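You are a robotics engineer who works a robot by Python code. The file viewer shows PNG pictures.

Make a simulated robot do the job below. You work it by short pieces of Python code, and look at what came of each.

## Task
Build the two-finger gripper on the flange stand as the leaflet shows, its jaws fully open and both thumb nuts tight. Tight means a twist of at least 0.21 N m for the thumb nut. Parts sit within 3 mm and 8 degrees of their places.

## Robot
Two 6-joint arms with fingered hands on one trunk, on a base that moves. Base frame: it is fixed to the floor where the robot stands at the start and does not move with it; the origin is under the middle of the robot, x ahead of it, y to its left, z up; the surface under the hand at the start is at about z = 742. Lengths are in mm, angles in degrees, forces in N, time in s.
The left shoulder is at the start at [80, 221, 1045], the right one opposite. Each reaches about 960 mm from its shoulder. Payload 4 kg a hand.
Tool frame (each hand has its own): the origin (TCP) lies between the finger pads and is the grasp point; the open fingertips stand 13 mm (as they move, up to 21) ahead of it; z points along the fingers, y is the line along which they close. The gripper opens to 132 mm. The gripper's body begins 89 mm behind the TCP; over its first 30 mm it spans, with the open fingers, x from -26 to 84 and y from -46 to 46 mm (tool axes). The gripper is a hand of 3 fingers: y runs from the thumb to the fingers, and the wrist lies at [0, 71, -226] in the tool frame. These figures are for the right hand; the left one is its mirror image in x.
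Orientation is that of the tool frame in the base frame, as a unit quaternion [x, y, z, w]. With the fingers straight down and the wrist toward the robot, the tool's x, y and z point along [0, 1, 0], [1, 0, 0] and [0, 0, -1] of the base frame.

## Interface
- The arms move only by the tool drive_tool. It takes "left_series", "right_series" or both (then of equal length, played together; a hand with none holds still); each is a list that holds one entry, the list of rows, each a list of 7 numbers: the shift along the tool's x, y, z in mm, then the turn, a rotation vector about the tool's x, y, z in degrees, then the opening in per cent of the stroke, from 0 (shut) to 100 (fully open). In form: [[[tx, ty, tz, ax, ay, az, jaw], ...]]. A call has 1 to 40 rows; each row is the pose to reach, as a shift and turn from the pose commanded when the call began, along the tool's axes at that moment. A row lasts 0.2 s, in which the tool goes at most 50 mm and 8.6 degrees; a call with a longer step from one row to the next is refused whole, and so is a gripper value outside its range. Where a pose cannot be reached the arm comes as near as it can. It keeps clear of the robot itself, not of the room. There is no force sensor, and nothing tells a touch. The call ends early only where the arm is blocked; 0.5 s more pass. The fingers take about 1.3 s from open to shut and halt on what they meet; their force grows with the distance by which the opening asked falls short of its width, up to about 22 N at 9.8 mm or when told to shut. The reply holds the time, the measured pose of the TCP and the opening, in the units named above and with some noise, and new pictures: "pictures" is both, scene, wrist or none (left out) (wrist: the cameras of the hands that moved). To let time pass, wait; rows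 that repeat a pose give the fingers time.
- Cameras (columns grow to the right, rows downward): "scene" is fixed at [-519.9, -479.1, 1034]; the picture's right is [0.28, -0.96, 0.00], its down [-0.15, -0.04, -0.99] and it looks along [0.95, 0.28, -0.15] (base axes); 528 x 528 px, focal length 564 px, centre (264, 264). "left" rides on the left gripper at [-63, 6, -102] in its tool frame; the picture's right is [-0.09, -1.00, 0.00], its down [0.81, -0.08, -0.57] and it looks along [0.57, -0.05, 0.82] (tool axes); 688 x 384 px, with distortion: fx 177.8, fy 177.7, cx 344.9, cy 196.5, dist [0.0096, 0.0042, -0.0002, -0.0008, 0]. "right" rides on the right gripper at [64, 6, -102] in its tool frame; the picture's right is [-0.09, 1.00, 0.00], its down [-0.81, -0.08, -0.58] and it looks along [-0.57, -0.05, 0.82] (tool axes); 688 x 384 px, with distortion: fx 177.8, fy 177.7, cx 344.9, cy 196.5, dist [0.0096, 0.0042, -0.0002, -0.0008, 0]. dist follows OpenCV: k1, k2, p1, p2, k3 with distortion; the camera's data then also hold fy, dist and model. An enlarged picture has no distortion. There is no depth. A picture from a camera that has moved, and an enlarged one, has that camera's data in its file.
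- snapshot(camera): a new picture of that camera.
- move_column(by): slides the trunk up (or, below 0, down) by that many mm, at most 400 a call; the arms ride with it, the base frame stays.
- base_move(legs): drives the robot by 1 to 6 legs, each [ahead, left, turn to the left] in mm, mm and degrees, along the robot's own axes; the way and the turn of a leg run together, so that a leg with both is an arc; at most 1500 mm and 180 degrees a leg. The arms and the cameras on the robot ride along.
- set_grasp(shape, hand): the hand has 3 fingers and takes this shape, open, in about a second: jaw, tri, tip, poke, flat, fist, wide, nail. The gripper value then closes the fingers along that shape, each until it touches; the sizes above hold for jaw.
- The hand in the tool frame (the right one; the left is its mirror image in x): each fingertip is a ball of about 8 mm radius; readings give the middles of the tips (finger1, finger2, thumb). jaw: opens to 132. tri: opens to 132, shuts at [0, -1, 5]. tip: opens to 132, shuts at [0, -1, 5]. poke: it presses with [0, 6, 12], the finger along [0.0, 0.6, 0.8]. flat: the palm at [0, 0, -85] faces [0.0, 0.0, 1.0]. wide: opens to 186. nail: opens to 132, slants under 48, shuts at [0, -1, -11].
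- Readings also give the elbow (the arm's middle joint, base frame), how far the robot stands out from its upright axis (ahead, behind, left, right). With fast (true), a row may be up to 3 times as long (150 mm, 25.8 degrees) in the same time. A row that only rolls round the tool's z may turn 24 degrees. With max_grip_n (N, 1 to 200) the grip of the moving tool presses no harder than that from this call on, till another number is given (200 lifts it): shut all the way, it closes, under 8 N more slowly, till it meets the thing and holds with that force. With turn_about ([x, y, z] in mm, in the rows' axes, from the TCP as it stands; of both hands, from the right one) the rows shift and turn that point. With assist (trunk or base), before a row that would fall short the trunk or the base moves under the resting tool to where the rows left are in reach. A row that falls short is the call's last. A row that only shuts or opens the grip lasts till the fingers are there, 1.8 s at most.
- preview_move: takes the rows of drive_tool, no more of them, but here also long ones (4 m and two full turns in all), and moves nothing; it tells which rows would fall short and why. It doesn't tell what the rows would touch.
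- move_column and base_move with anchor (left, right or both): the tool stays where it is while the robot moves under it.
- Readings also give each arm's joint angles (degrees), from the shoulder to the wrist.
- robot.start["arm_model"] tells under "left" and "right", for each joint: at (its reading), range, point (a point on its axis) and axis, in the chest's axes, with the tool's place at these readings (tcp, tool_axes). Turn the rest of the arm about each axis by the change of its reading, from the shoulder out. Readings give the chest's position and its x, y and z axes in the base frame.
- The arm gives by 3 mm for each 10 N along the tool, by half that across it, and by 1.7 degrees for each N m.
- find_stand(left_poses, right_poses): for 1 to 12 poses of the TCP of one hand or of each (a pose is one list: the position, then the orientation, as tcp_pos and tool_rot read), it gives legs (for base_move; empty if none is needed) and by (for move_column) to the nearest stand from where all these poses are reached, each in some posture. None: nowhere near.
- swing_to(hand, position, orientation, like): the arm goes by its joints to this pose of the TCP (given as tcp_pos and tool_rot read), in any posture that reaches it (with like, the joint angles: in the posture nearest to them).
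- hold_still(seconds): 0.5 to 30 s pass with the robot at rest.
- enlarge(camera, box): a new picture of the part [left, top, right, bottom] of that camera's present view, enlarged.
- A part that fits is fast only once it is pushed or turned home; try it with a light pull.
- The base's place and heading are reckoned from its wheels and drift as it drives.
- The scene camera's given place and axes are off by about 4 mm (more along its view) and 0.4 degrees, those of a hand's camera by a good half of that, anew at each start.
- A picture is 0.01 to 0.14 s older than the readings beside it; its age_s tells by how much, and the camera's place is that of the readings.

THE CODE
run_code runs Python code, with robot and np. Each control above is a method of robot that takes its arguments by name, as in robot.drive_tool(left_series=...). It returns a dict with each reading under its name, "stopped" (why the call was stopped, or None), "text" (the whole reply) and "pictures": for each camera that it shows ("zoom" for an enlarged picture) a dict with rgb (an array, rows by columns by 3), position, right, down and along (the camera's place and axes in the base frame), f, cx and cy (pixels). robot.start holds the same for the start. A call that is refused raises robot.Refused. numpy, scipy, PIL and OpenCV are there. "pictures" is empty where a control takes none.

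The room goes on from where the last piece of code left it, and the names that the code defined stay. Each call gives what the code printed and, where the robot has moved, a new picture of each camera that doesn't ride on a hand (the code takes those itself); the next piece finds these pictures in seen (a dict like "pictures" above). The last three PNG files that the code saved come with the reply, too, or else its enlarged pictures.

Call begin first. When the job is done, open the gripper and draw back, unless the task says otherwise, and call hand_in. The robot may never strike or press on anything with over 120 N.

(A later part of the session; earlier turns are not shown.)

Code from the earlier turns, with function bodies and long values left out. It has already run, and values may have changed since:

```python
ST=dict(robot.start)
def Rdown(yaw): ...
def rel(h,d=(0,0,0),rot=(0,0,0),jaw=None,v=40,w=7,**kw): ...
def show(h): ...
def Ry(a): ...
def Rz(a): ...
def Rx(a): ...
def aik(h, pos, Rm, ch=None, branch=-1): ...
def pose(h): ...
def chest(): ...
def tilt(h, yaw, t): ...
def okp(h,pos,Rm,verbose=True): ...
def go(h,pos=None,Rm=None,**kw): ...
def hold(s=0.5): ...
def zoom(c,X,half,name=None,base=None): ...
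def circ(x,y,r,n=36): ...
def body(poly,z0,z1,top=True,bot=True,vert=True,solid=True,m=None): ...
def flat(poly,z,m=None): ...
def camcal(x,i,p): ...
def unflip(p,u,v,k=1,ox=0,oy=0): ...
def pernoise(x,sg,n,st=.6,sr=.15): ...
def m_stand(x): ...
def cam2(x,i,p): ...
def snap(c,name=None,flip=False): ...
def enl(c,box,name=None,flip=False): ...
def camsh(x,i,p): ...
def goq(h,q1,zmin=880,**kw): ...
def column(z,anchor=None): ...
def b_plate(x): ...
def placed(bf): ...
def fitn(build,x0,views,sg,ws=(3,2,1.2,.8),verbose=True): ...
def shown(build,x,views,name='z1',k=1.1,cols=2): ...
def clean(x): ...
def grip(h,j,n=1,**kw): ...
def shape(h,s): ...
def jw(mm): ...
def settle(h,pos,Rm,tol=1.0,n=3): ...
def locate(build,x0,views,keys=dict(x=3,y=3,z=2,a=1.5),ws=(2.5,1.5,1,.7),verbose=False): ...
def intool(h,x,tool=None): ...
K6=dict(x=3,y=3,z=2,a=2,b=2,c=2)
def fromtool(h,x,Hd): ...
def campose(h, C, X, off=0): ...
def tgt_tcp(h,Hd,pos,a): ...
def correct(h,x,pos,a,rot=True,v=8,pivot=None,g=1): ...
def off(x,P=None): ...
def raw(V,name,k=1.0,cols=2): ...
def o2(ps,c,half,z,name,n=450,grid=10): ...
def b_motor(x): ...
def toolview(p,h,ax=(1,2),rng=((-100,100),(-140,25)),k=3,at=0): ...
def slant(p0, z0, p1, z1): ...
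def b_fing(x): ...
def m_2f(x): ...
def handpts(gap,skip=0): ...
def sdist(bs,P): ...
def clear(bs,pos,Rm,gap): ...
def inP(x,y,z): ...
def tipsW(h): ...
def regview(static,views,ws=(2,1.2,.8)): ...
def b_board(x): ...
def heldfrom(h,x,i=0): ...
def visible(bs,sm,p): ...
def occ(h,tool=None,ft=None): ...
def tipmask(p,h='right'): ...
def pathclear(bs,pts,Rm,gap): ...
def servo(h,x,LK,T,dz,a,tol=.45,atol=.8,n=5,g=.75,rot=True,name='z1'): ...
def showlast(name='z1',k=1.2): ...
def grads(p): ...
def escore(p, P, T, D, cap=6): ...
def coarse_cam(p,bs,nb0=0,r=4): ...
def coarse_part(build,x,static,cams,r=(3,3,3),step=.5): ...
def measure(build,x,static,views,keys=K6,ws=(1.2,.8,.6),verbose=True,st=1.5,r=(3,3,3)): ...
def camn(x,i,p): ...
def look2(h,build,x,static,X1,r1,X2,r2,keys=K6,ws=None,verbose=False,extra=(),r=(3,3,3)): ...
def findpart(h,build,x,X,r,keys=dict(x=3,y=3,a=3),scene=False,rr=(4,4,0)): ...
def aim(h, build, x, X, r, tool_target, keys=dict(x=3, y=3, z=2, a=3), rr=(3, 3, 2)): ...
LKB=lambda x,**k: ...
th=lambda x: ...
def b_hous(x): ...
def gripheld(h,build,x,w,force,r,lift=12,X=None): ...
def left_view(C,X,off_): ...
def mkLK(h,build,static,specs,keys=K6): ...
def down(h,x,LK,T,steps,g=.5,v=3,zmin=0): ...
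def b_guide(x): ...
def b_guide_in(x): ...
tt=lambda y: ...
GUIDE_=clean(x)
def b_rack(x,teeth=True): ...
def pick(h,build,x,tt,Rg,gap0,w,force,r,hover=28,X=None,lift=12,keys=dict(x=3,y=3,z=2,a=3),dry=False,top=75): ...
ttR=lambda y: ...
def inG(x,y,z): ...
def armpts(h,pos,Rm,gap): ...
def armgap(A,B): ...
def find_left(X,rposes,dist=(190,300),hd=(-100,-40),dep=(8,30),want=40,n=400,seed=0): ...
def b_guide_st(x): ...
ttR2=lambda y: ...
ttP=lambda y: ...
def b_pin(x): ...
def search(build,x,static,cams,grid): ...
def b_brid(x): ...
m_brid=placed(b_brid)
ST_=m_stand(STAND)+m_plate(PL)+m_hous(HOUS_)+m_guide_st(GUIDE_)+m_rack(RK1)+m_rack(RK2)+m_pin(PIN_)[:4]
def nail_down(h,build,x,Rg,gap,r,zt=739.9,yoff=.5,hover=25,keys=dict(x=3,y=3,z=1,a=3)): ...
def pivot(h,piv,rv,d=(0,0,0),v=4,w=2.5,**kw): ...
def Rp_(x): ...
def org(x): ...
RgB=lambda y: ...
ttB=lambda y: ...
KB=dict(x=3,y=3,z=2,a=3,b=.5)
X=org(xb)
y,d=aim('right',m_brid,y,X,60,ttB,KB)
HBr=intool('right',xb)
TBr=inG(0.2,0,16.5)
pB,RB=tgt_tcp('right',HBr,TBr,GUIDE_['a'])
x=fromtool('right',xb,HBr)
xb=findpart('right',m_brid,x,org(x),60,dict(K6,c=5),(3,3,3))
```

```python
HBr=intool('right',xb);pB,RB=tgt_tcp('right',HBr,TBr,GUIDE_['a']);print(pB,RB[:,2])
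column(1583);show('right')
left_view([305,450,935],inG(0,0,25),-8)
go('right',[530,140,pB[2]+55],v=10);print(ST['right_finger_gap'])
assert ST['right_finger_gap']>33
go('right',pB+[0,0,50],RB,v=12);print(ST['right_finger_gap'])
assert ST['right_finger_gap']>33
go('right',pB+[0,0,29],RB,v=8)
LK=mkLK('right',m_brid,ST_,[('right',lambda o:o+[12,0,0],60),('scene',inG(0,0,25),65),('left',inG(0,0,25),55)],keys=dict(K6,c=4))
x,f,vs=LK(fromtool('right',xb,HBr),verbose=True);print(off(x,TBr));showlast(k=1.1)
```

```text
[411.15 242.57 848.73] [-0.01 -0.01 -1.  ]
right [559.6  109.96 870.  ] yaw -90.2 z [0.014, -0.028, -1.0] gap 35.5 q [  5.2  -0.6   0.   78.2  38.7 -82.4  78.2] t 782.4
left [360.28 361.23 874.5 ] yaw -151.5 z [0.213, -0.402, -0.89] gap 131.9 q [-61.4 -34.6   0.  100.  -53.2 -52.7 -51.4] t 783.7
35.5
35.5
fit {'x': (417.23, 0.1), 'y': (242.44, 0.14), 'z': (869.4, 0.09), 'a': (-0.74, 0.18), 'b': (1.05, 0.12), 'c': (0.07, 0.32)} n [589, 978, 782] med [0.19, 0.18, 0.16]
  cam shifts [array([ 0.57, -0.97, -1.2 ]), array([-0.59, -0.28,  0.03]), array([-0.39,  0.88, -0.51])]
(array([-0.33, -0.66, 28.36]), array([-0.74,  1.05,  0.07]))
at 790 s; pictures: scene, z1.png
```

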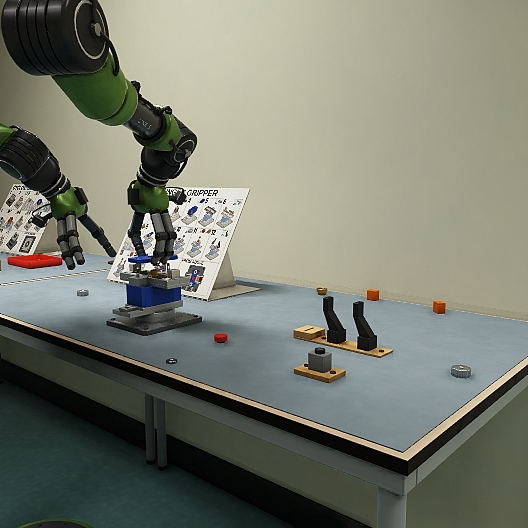

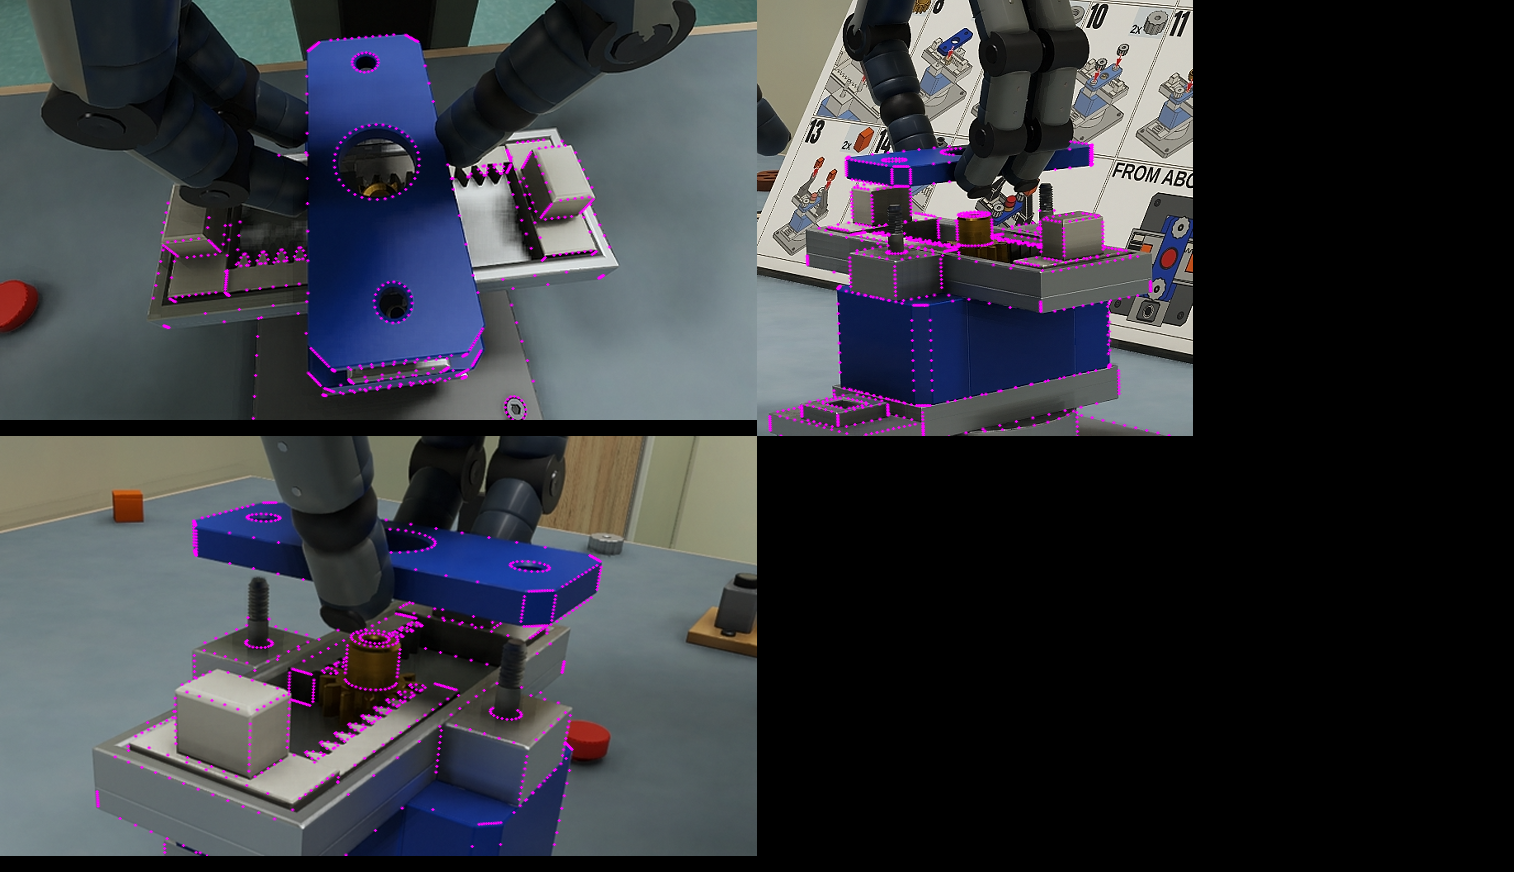

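```python
x=servo('right',x,LK,TBr,22.5,GUIDE_['a'],tol=.4,atol=.7)
x=down('right',x,LK,TBr,[3,3,3,3]);showlast(k=1.1)
```

```text
servo [ 0.01  0.28 21.93] [-0.36  0.31 -0.  ]
down 3 [ 0.79  0.44 20.15] [-0.4   1.08 -1.02] tcp [411.2  242.58 871.1 ] gap 35.8
down 3 [ 0.13 -0.28 17.01] [-0.28  0.05 -0.91] tcp [410.76 241.61 868.  ] gap 35.8
down 3 [-0.58 -0.25 13.6 ] [-0.23  0.87 -1.25] tcp [409.88 242.09 863.5 ] gap 35.8
down 3 [-0.12 -0.07 10.04] [-0.36  1.12 -1.29] tcp [410.76 241.61 860.  ] gap 35.8
at 794 s; pictures: scene, z1.png
```

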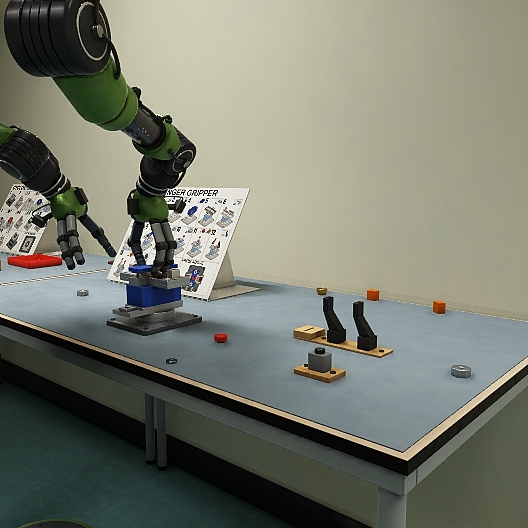

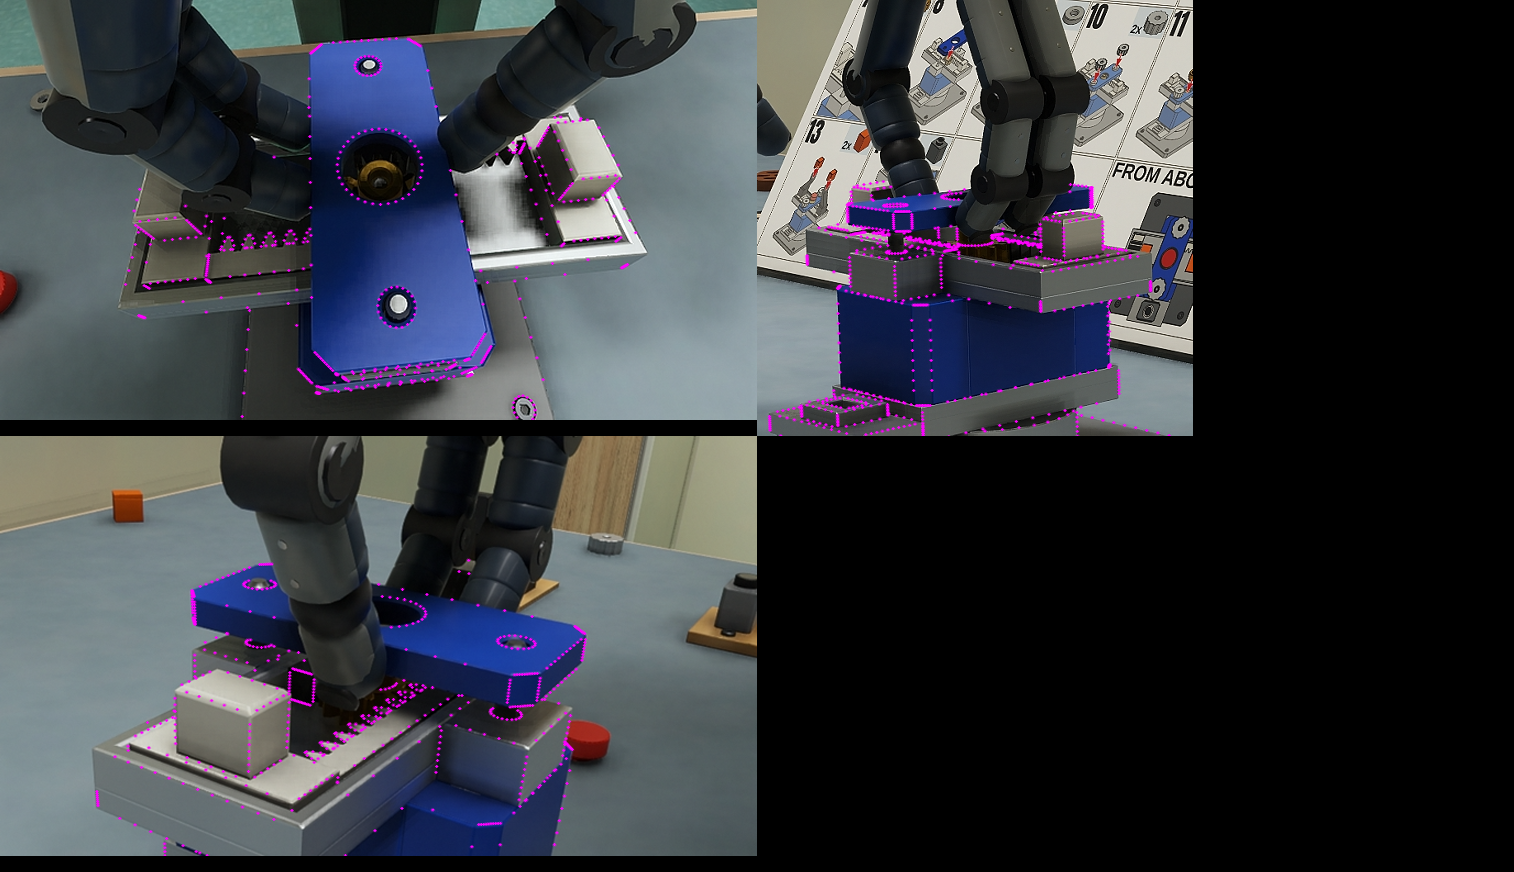

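```python
x=down('right',x,LK,TBr,[2.5,2]);print(ST['right_fingertips'])
grip('right',jw(46),3);print(ST['right_finger_gap'])
rel('right',[0,0,25],v=6)
x,f,vs=LK(dict(x,z=TBr[2]+1,b=0,c=0),r=(2,2,3.5));print(off(x,TBr));showlast(k=1.1)
```

```text
down 2.5 [-0.09 -0.06  7.66] [-0.3   1.06 -1.22] tcp [410.71 242.69 858.7 ] gap 35.8
down 2 [-0.38 -0.01  5.9 ] [-0.14  1.12 -1.22] tcp [410.91 242.01 856.  ] gap 35.8
[[12.1, 25.1, 4.4], [-10.7, 24.4, 4.0], [-0.3, -26.8, 3.8]]
45.1
(array([-0.37, -0.19, -0.31]), array([-0.38, -0.02,  0.11]))
at 799 s; pictures: scene, z1.png
```

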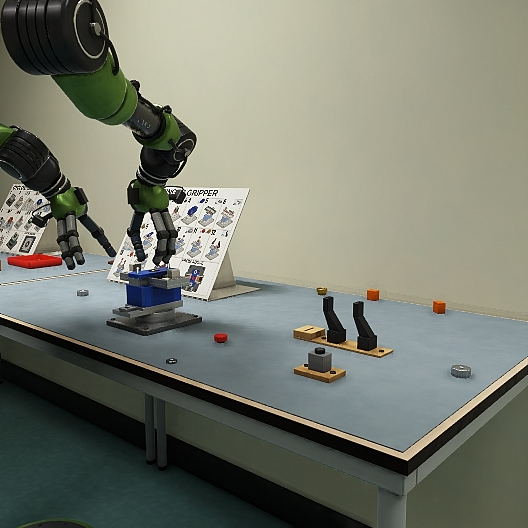

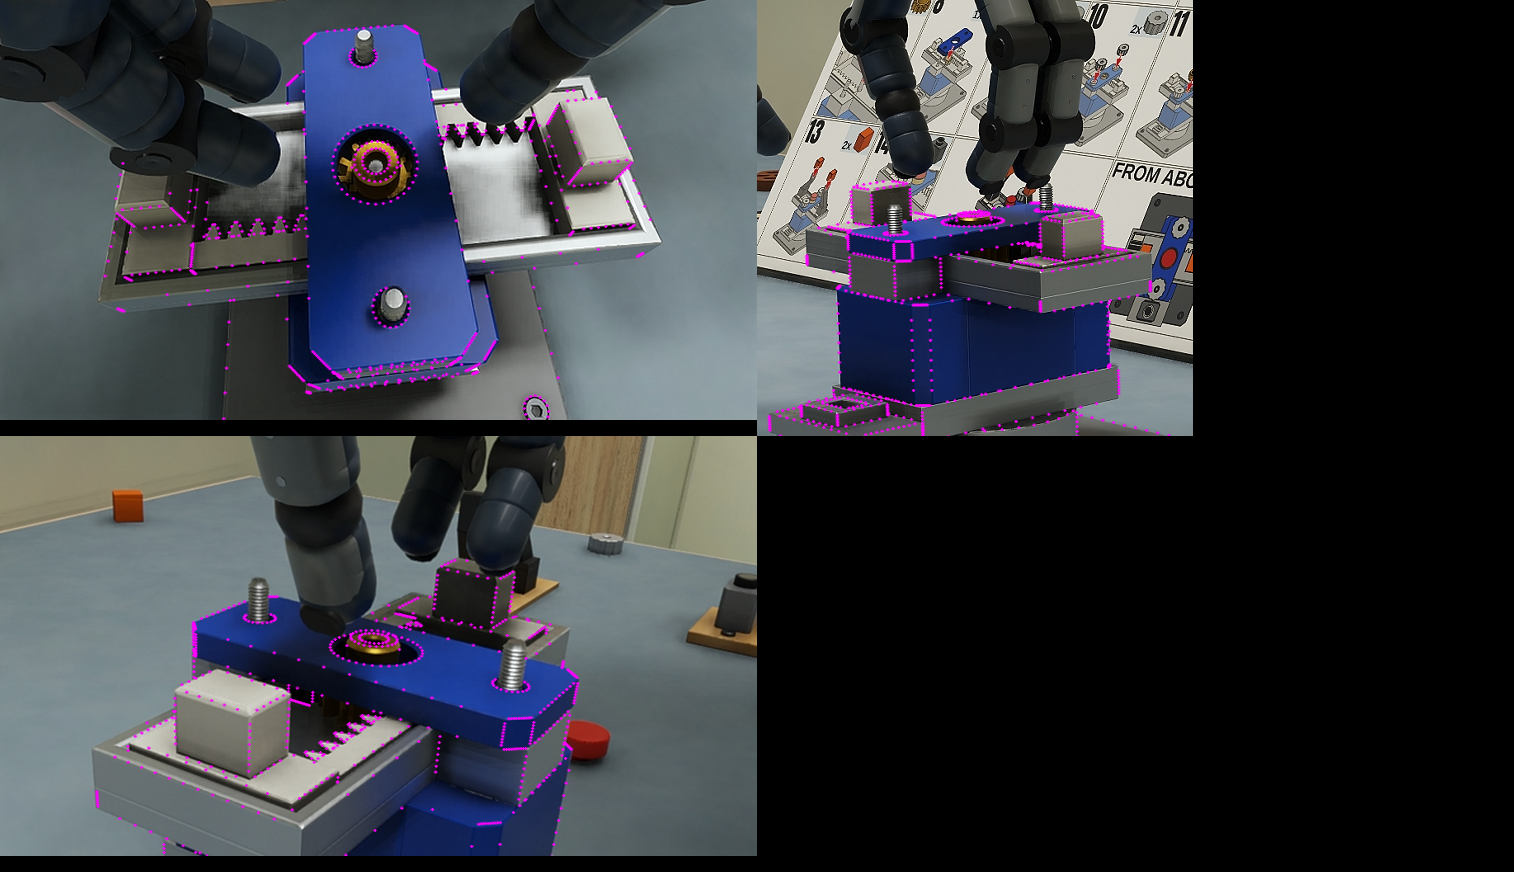

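```python
BRID_=clean(dict(x,b=0,c=0));print(BRID_)
ST_=ST_+m_brid(BRID_)
rel('right',[0,0,50],v=20)
```

```text
{'x': np.float64(417.1855874060082), 'y': np.float64(242.89869053304793), 'z': np.float64(840.7259908471517), 'a': np.float64(-0.3840353556051492), 'W': np.float64(39.847646807765656), 'h': np.float64(7.75969827301696), 'rh': np.float64(4.444770248608394), 'rc': np.float64(12.199910378904507), 'b': 0, 'c': 0}
at 800 s; pictures: scene
```

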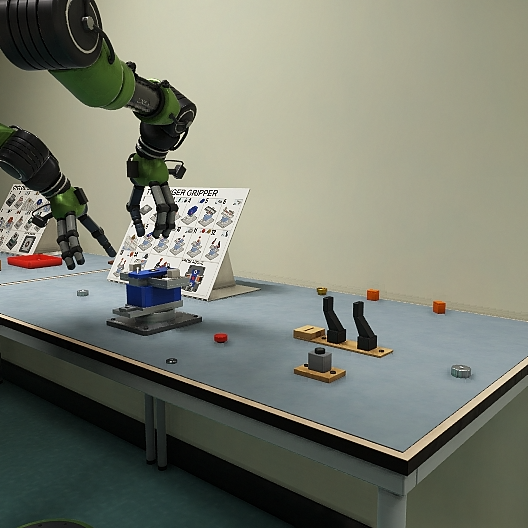

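```python
c0,C0=chest()
def reach(h,pos,yaws=range(-180,180,15),zs=(1583,1500,1400,1300),t=0):
    for z in zs:
        out=[]
        for yw in yaws:
            q,m,el=aik(h,pos,tilt(h,yw,t),(np.array([c0[0],c0[1],z]),C0))
            if m>5: out.append((yw,round(m),round(q[1]),round(q[5])))
        print(z,out)
print('w1');reach('right',[275,27,740],zs=(1583,))
for yw in (-135,-90,-60,-45,180):
    print(yw,okp('right',[275,27,740],Rdown(yw)),aik('right',[275,27,740],Rdown(yw)))
print('w2 R');reach('right',[576,414,740]);print('w2 L');reach('left',[576,414,740],zs=(1583,1500))
a=zoom('scene',[275,27,745],25);b=zoom('scene',[660,470,880],110)
raw([a,b],'z1',2)
```

```text
w1
1583 [(-180, 28, -31, -50), (-165, 27, -29, -60), (-150, 29, -27, -67), (-135, 34, -25, -73), (-120, 38, -23, -77), (-105, 34, -21, -81), (-90, 30, -20, -85), (-75, 28, -19, -87), (-60, 26, -18, -89), (-45, 25, -17, -90), (-30, 25, -17, -90), (-15, 25, -17, -90), (0, 26, -18, -89), (15, 28, -19, -87), (30, 31, -20, -84), (45, 34, -22, -81), (60, 38, -23, -77), (75, 41, -25, -72), (90, 39, -27, -66), (105, 37, -29, -58), (120, 35, -31, -48), (135, 33, -33, -31), (150, 33, -33, -3), (165, 34, -32, -34)]
right hand would fall short: row 5, 6, 7, 8 (row 5: the arm would meet the robot's body; short by 8.0 mm and 1.0 degrees; another posture of the arm reaches the last pose; with assist the robot looks for a place from which the rows are in reach)
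-135 False (array([ 73.48, -24.74,   0.  ,  71.73,  36.65, -72.57,  42.52]), np.float64(33.51948293895613), array([ 159.48,  192.18, 1226.11]))
right hand would fall short: row 6, 7, 8 (row 6: the arm would meet the robot's body; short by 38.0 mm and 0.0 degrees; another posture of the arm reaches the last pose; with assist the robot looks for a place from which the rows are in reach)
-90 False (array([ 56.6 , -19.9 ,   0.  ,  69.13,  21.17, -84.64,  25.01]), np.float64(30.35795222867911), array([ 144.25,  151.47, 1217.12]))
-60 True (array([ 44.06, -17.94,   0.  ,  67.88,  10.51, -88.94,  12.41]), np.float64(26.060054680596664), array([ 138.13,  129.99, 1214.23]))
-45 True (array([ 37.65, -17.44,   0.  ,  67.55,   5.04, -89.98,   5.92]), np.float64(25.016514314010863), array([ 134.98,  121.38, 1213.57]))
right hand would fall short: row 10, 11, 12, 13 (row 10: the arm would meet the robot's body; short by 23.0 mm and 6.0 degrees; another posture of the arm reaches the last pose; with assist the robot looks for a place from which the rows are in reach)
180 False (array([ 79.48, -30.62,   0.  ,  73.81,  55.6 , -50.14,  61.08]), np.float64(27.522269919884366), array([ 165.02,  230.46, 1240.41]))
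w2 R
1583 []
1500 [(-180, 35, 23, -40), (-165, 40, 20, -32), (-150, 22, 18, -25), (-120, 36, 19, -27), (-105, 38, 21, -36), (-90, 31, 25, -44), (-75, 17, 33, -50), (165, 25, 28, -48)]
1400 [(-180, 51, 13, -58), (-165, 33, 11, -51), (-150, 11, 10, -45), (-120, 21, 11, -47), (-105, 42, 12, -54), (-90, 53, 14, -62), (-75, 44, 17, -71), (-60, 35, 21, -80), (-45, 27, 25, -88), (-30, 21, 29, -94), (-15, 16, 33, -99), (0, 14, 38, -101), (15, 15, 43, -100), (75, 14, 41, -101), (90, 15, 36, -100), (105, 18, 31, -97), (120, 24, 27, -91), (135, 31, 23, -84), (150, 39, 19, -76), (165, 48, 16, -67)]
1300 [(-180, 41, 12, -73), (-165, 25, 10, -66), (-150, 7, 9, -62), (-120, 15, 9, -64), (-105, 33, 11, -69), (-90, 39, 13, -76), (-75, 30, 16, -85), (-60, 22, 19, -93), (-45, 13, 22, -102), (-30, 5, 25, -110), (120, 9, 23, -106), (135, 17, 20, -98), (150, 25, 17, -90), (165, 34, 14, -81)]
w2 L
1583 [(-180, 38, 9, -15), (-165, 35, 11, -26), (-150, 29, 15, -36), (-135, 19, 21, -44), (105, 19, 21, -44), (120, 29, 14, -36), (135, 35, 11, -26), (150, 38, 9, -15)]
1500 [(-180, 25, -2, -32), (-165, 50, -1, -40), (-150, 65, 1, -50), (-135, 55, 4, -60), (-120, 45, 7, -70), (-105, 37, 11, -78), (-90, 30, 14, -85), (-75, 25, 18, -90), (-60, 21, 21, -94), (-45, 19, 24, -96), (-30, 18, 26, -97), (-15, 17, 26, -98), (0, 18, 25, -97), (15, 19, 24, -96), (30, 21, 21, -94), (45, 25, 18, -90), (60, 30, 14, -85), (75, 37, 11, -78), (90, 45, 7, -70), (105, 55, 4, -60), (120, 65, 1, -50), (135, 50, -1, -40), (150, 25, -2, -32)]
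at 800 s; pictures: scene, z1.png
```

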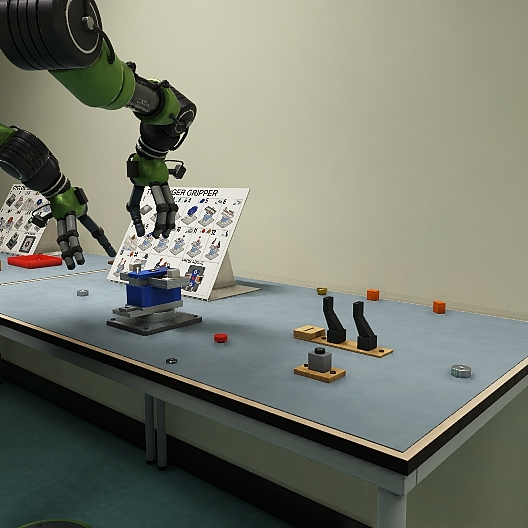

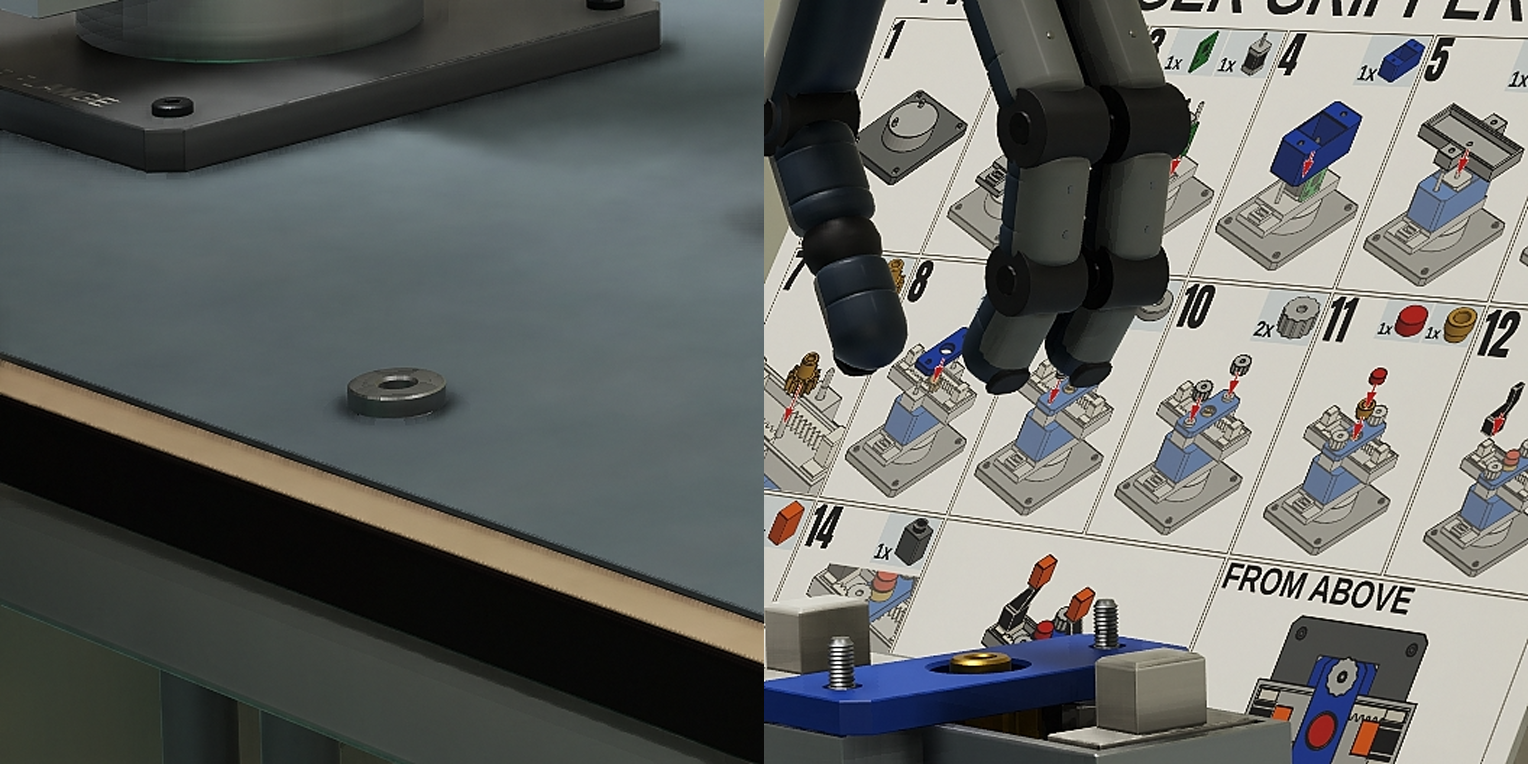

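```python
rel('right',[0,-20,-15],v=20)
shape('right','nail');V=[]
for g in (26,14,0):
    grip('right',jw(g),3,max_grip_n=5);hold(.5);print(g,ST['right_finger_gap'],ST['right_fingertips'])
    p=pose('right')[0]+[0,0,8]
    V+=[zoom('right',p,28),zoom('left',p,28),zoom('scene',p,28)]
NV=V
raw(V,'z1',.95,3)
```

```text
26 26.0 [[12.2, 20.5, -11.3], [-11.9, 21.0, -10.4], [-0.4, -21.6, -12.2]]
14 13.9 [[11.5, 15.6, -10.2], [-11.7, 15.1, -11.0], [0.7, -15.5, -12.2]]
0 0.1 [[12.1, 4.2, -12.5], [-12.2, 4.5, -11.9], [-0.2, -4.5, -12.4]]
at 808 s; pictures: scene, z1.png
```

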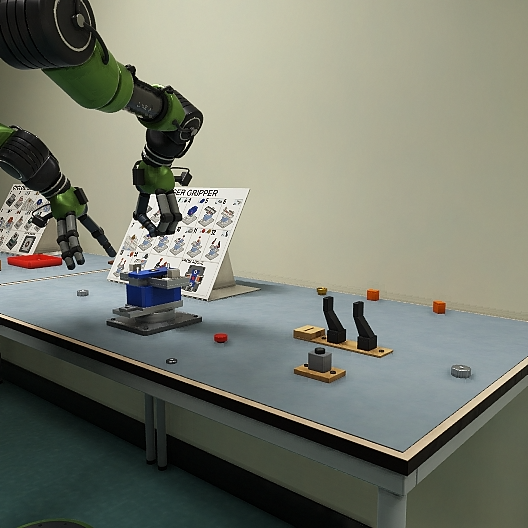

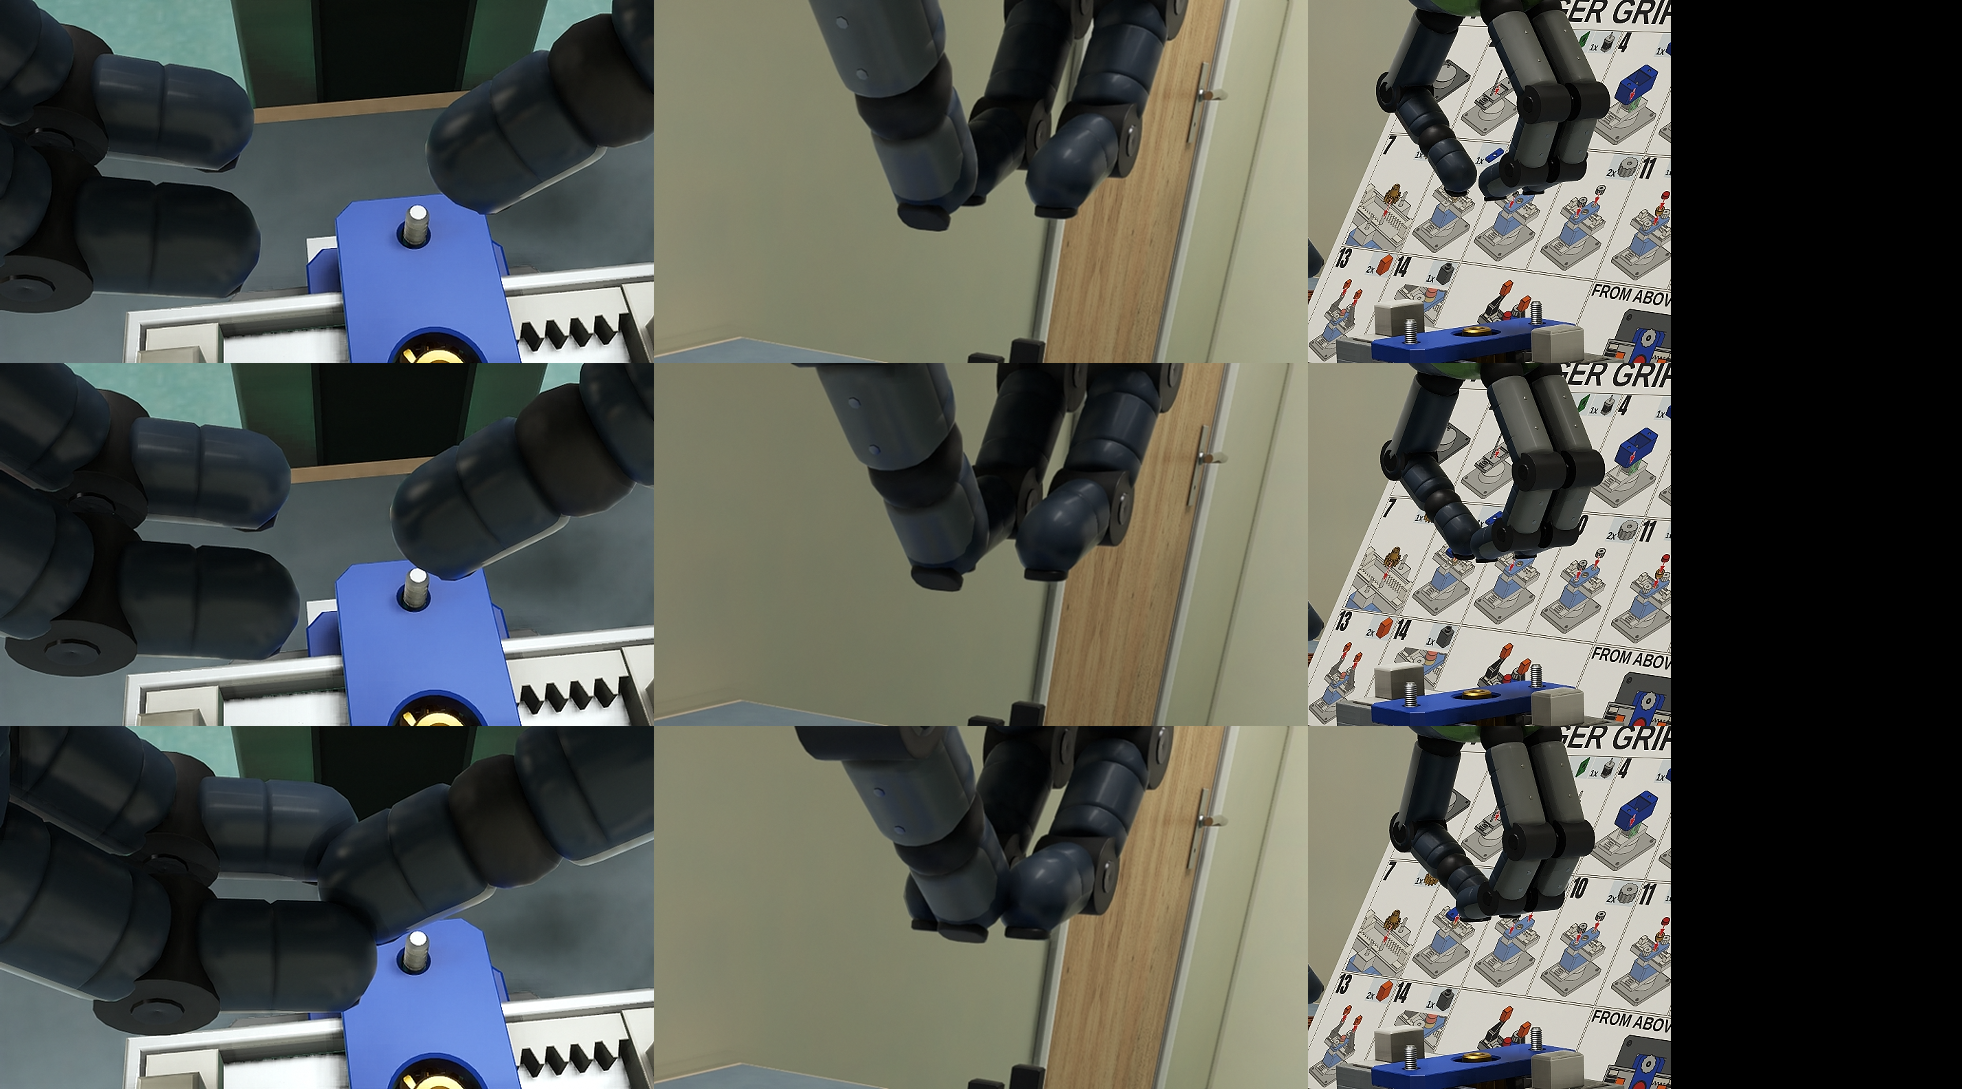

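```python
grip('right',jw(30),2)
go('right',[380,110,900],Rdown(-70));go('right',[290,35,800],Rdown(-55),v=25);hold(.4)
W1=np.array([275,27,745.]);VW=[zoom('right',W1,30)]
go('right',[275,27,775],Rdown(-50),v=15);hold(.4);VW+=[zoom('right',W1,25),zoom('scene',W1,25)]
raw(VW,'z1',.95,3);o2(VW,W1[:2],25,745.5,'z2',n=500,grid=5)
```

```text
right hand would fall short: row 2, 3 (row 2: the arm would meet the robot's body; short by 4.0 mm and 0.0 degrees; another posture of the arm reaches the last pose; with assist the robot looks for a place from which the rows are in reach)
Traceback (most recent call last):
  File "code149", line 2, in <module>
    go('right',[380,110,900],Rdown(-70));go('right',[290,35,800],Rdown(-55),v=25);hold(.4)
                                         ~~^^^^^^^^^^^^^^^^^^^^^^^^^^^^^^^^^^^^^^
  File "code16", line 13, in go
    if not okp(h,pos,Rm): raise Exception('preview bad')
                          ^^^^^^^^^^^^^^^^^^^^^^^^^^^^^^
Exception: preview bad
at 810 s; pictures: scene
```

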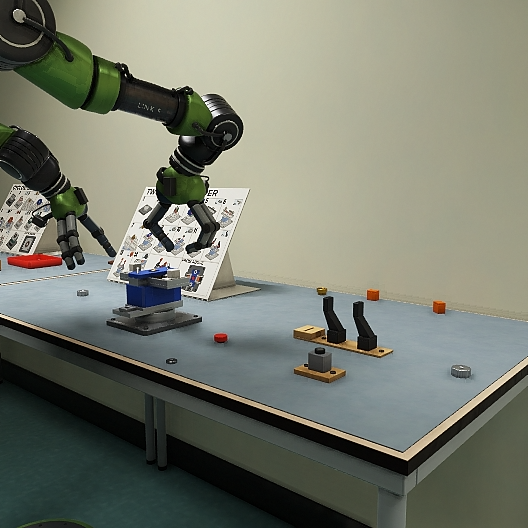

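```python
go('right',[350,70,850],Rdown(-35),v=25);go('right',[290,35,795],Rdown(-30),v=25);hold(.4)
W1=np.array([275,27,745.]);VW=[zoom('right',W1,30)]
go('right',[275,27,770],Rdown(-30),v=15);hold(.4);VW+=[zoom('right',W1,25),zoom('scene',W1,25)]
raw(VW,'z1',.95,3);o2(VW,W1[:2],25,745.5,'z2',n=500,grid=5);show('right')
```

```text
Traceback (most recent call last):
  File "code150", line 1, in <module>
    go('right',[350,70,850],Rdown(-35),v=25);go('right',[290,35,795],Rdown(-30),v=25);hold(.4)
                                                                                      ~~~~^^^^
  File "code23", line 2, in hold
    def hold(s=0.5): return upd(robot.hold_still(seconds=s))
                                ~~~~~~~~~~~~~~~~^^^^^^^^^^^
Refused: 0.4 is not a number from 0.5 to 30
at 814 s; pictures: scene
```

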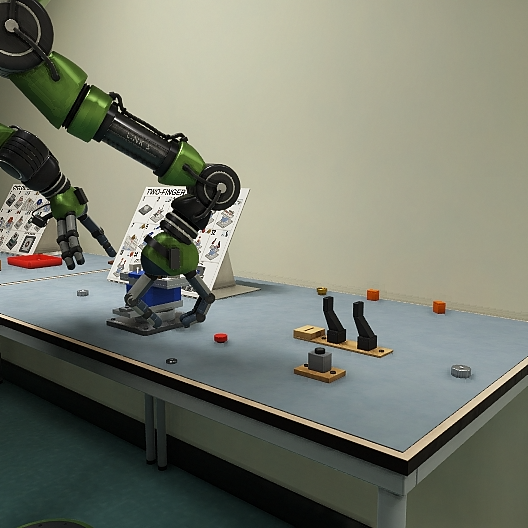

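```python
hold(.5)
W1=np.array([275,27,745.]);VW=[zoom('right',W1,30)]
go('right',[275,27,770],Rdown(-30),v=15);hold(.5);VW+=[zoom('right',W1,25),zoom('scene',W1,25)]
raw(VW,'z1',.95,3);o2(VW,W1[:2],25,745.5,'z2',n=500,grid=5);show('right')
```

```text
right [274.58  28.9  769.1 ] yaw -30.2 z [0.001, 0.001, -1.0] gap 30.1 q [ 31.5 -21.    0.   76.7  -0.5 -95.6  -0.8] t 816.3
at 816 s; pictures: scene, z1.png, z2.png
```

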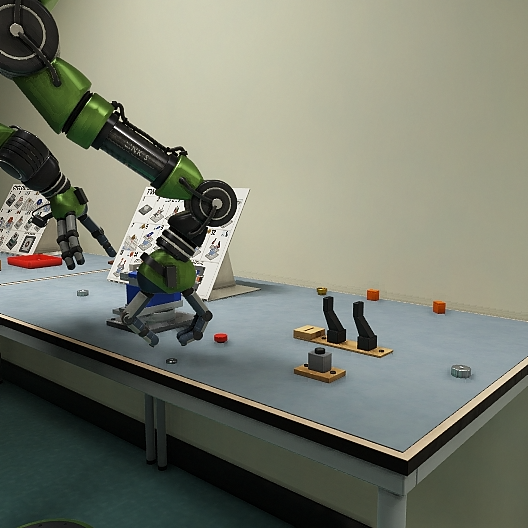

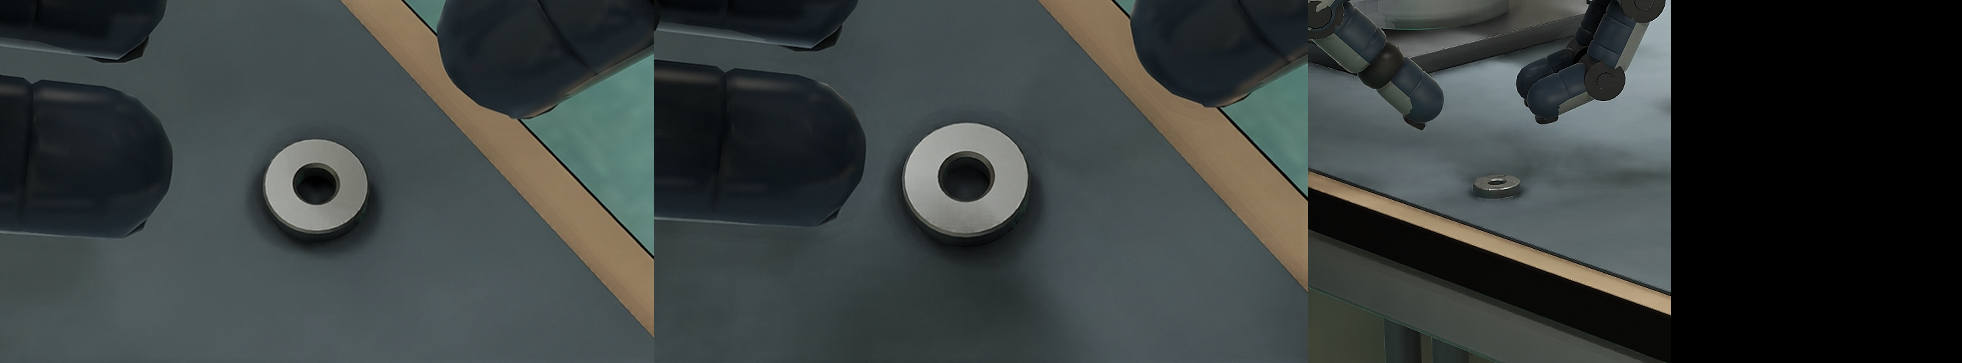

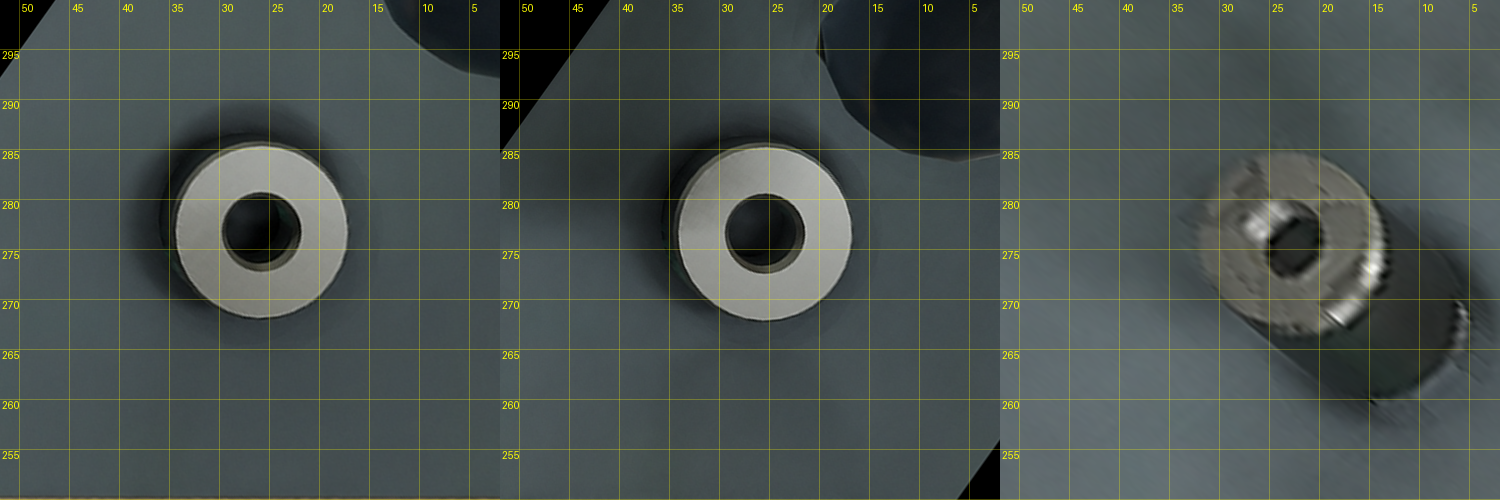

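```python
def b_wash(x): return [body(circ(0,0,x['r'],36),0,x['h']-.4,top=False,vert=False,m=10),flat(circ(0,0,x['r']-.4,36),x['h']),flat(circ(0,0,x['ri'],24),x['h'])]
m_wash=placed(b_wash)
XW=fitn(m_wash,dict(x=276.6,y=25.6,z=741.5,a=0,r=9,h=4,ri=4),VW,dict(x=2,y=2,z=1,r=.5,h=1,ri=.4),ws=(1.5,1,.7));WASH=clean(XW)
KW=dict(x=3,y=3,z=1)
def nail_stall(h,build,x,Rg,r,keys,yoff=0,n=4,press=2):
    X=np.array([x['x'],x['y'],745]);tt=lambda y: org(y)+Rg[:,1]*yoff
    y,d=aim(h,build,x,X,r,tt,keys,(2,2,1));print(d)
    for i in range(n):
        rel(h,d*[.5,.5,0]+[0,0,-1.3],v=2);z0=pose(h)[0][2] if i==0 else z1
        y,d=aim(h,build,y,X,r,tt,keys,(2,2,1));z1=pose(h)[0][2];print(d,pose(h)[0],ST[h+'_fingertips'])
        if i+1>=press and z0-z1<.5: break
    return y
Rg=Rdown(-30)
xw=nail_down('right',m_wash,WASH,Rg,28,25,yoff=0,keys=KW)
raw([zoom('right',org(xw),25),zoom('scene',org(xw)+[0,0,10],25)],'z1',1.2)
```

```text
fit {'x': (276.45, 0.49), 'y': (25.72, 0.55), 'z': (741.3, 0.87), 'r': (8.8, 0.1), 'h': (3.92, 0.16), 'ri': (3.96, 0.14)} n [226, 229, 224] med [0.16, 0.09, 0.05]
fit {'x': (276.4, 0.24), 'y': (24.77, 0.33), 'z': (741.41, 0.91)} n [209] med [0.1]
fit {'x': (276.42, 0.27), 'y': (22.68, 0.38), 'z': (741.61, 0.9)} n [208] med [0.1]
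fit {'x': (276.21, 0.28), 'y': (23.65, 0.4), 'z': (741.84, 0.91)} n [202] med [0.13]
[-1.4  -0.69 -3.16]
fit {'x': (276.15, 0.28), 'y': (23.71, 0.39), 'z': (742.03, 0.9)} n [205] med [0.12]
[-1.17 -0.06 -2.77]
fit {'x': (275.94, 0.27), 'y': (24.59, 0.38), 'z': (742.29, 0.89)} n [204] med [0.09]
[ 0.24  2.31 -3.21]
fit {'x': (275.77, 0.27), 'y': (23.88, 0.41), 'z': (742.54, 0.89)} n [199] med [0.1]
down [ 0.61 -1.77  0.34] [275.17  25.65 740.6 ] [[12.2, 22.0, -10.7], [-12.0, 22.1, -10.2], [0.1, -23.3, -12.0]]
at 822 s; pictures: scene, z1.png
```

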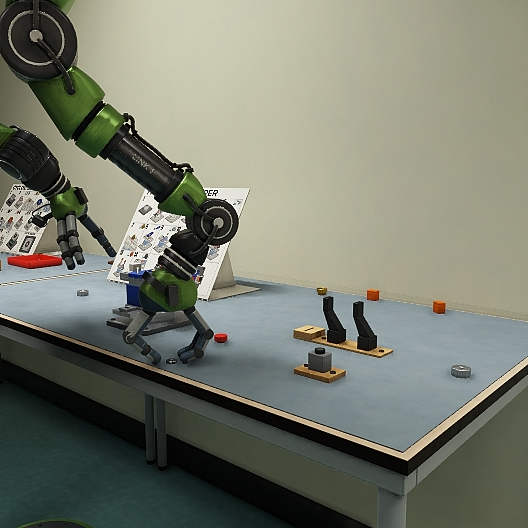

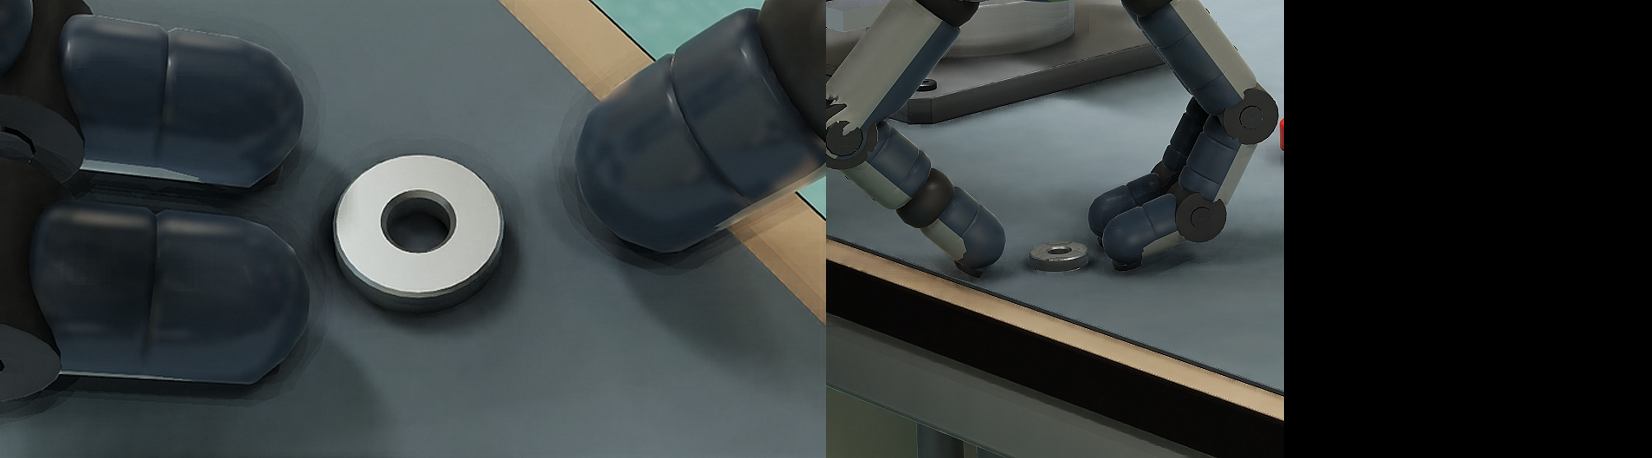

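```python
xw=nail_stall('right',m_wash,xw,Rg,25,KW,n=3)
grip('right',0,2,max_grip_n=5);print(ST['right_finger_gap'],ST['right_fingertips'],pose('right')[0])
raw([zoom('right',org(xw),25),zoom('scene',org(xw)+[0,0,10],25)],'z1',1.2)
```

```text
fit {'x': (275.88, 0.27), 'y': (23.98, 0.41), 'z': (742.87, 0.89)} n [199] med [0.1]
[ 0.71 -1.67  2.27]
fit {'x': (276.8, 0.24), 'y': (25.94, 0.33), 'z': (743.26, 0.7)} n [230] med [0.07]
[1.5  0.34 2.86] [275.3  25.6 740.4] [[12.2, 22.0, -10.7], [-12.0, 22.1, -10.2], [0.1, -23.3, -12.0]]
fit {'x': (276.54, 0.28), 'y': (24.07, 0.41), 'z': (743.55, 0.88)} n [198] med [0.09]
[ 1.31 -1.94  4.75] [275.23  26.01 738.8 ] [[12.2, 22.0, -10.7], [-12.0, 22.1, -10.2], [-0.2, -23.6, -13.0]]
fit {'x': (276.7, 0.28), 'y': (24.58, 0.4), 'z': (743.53, 0.87)} n [193] med [0.08]
[ 1.04 -1.18  4.53] [275.66  25.77 739.  ] [[12.2, 22.0, -10.7], [-12.0, 22.1, -10.2], [-0.5, -23.4, -11.8]]
13.8 [[11.9, 5.5, -11.6], [-12.4, 4.7, -12.0], [-0.3, -21.2, -14.4]] [274.69  23.79 737.6 ]
at 826 s; pictures: scene, z1.png
```

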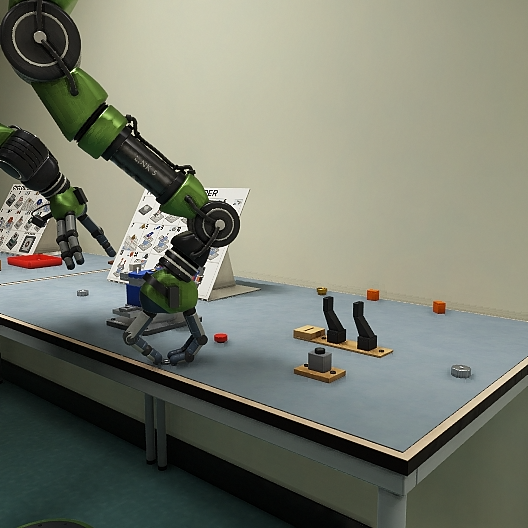

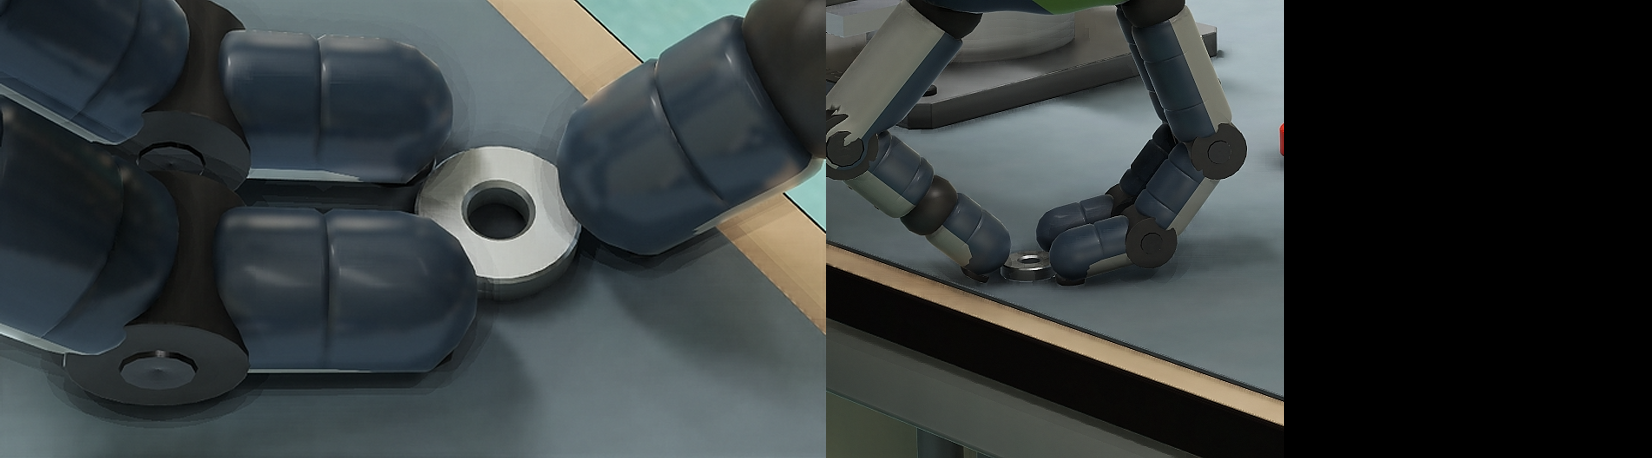

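```python
rel('right',[0,0,16],v=8);hold(.5);print(ST['right_finger_gap'],ST['right_fingertips'],pose('right')[0])
raw([zoom('right',org(xw)+[0,0,8],25),zoom('scene',org(xw)+[0,0,12],25)],'z1',1.2)
```

```text
0.0 [[11.9, 4.3, -11.4], [-12.6, 3.3, -10.6], [-0.5, -7.4, -12.4]] [278.33  24.22 751.6 ]
at 827 s; pictures: scene, z1.png
```

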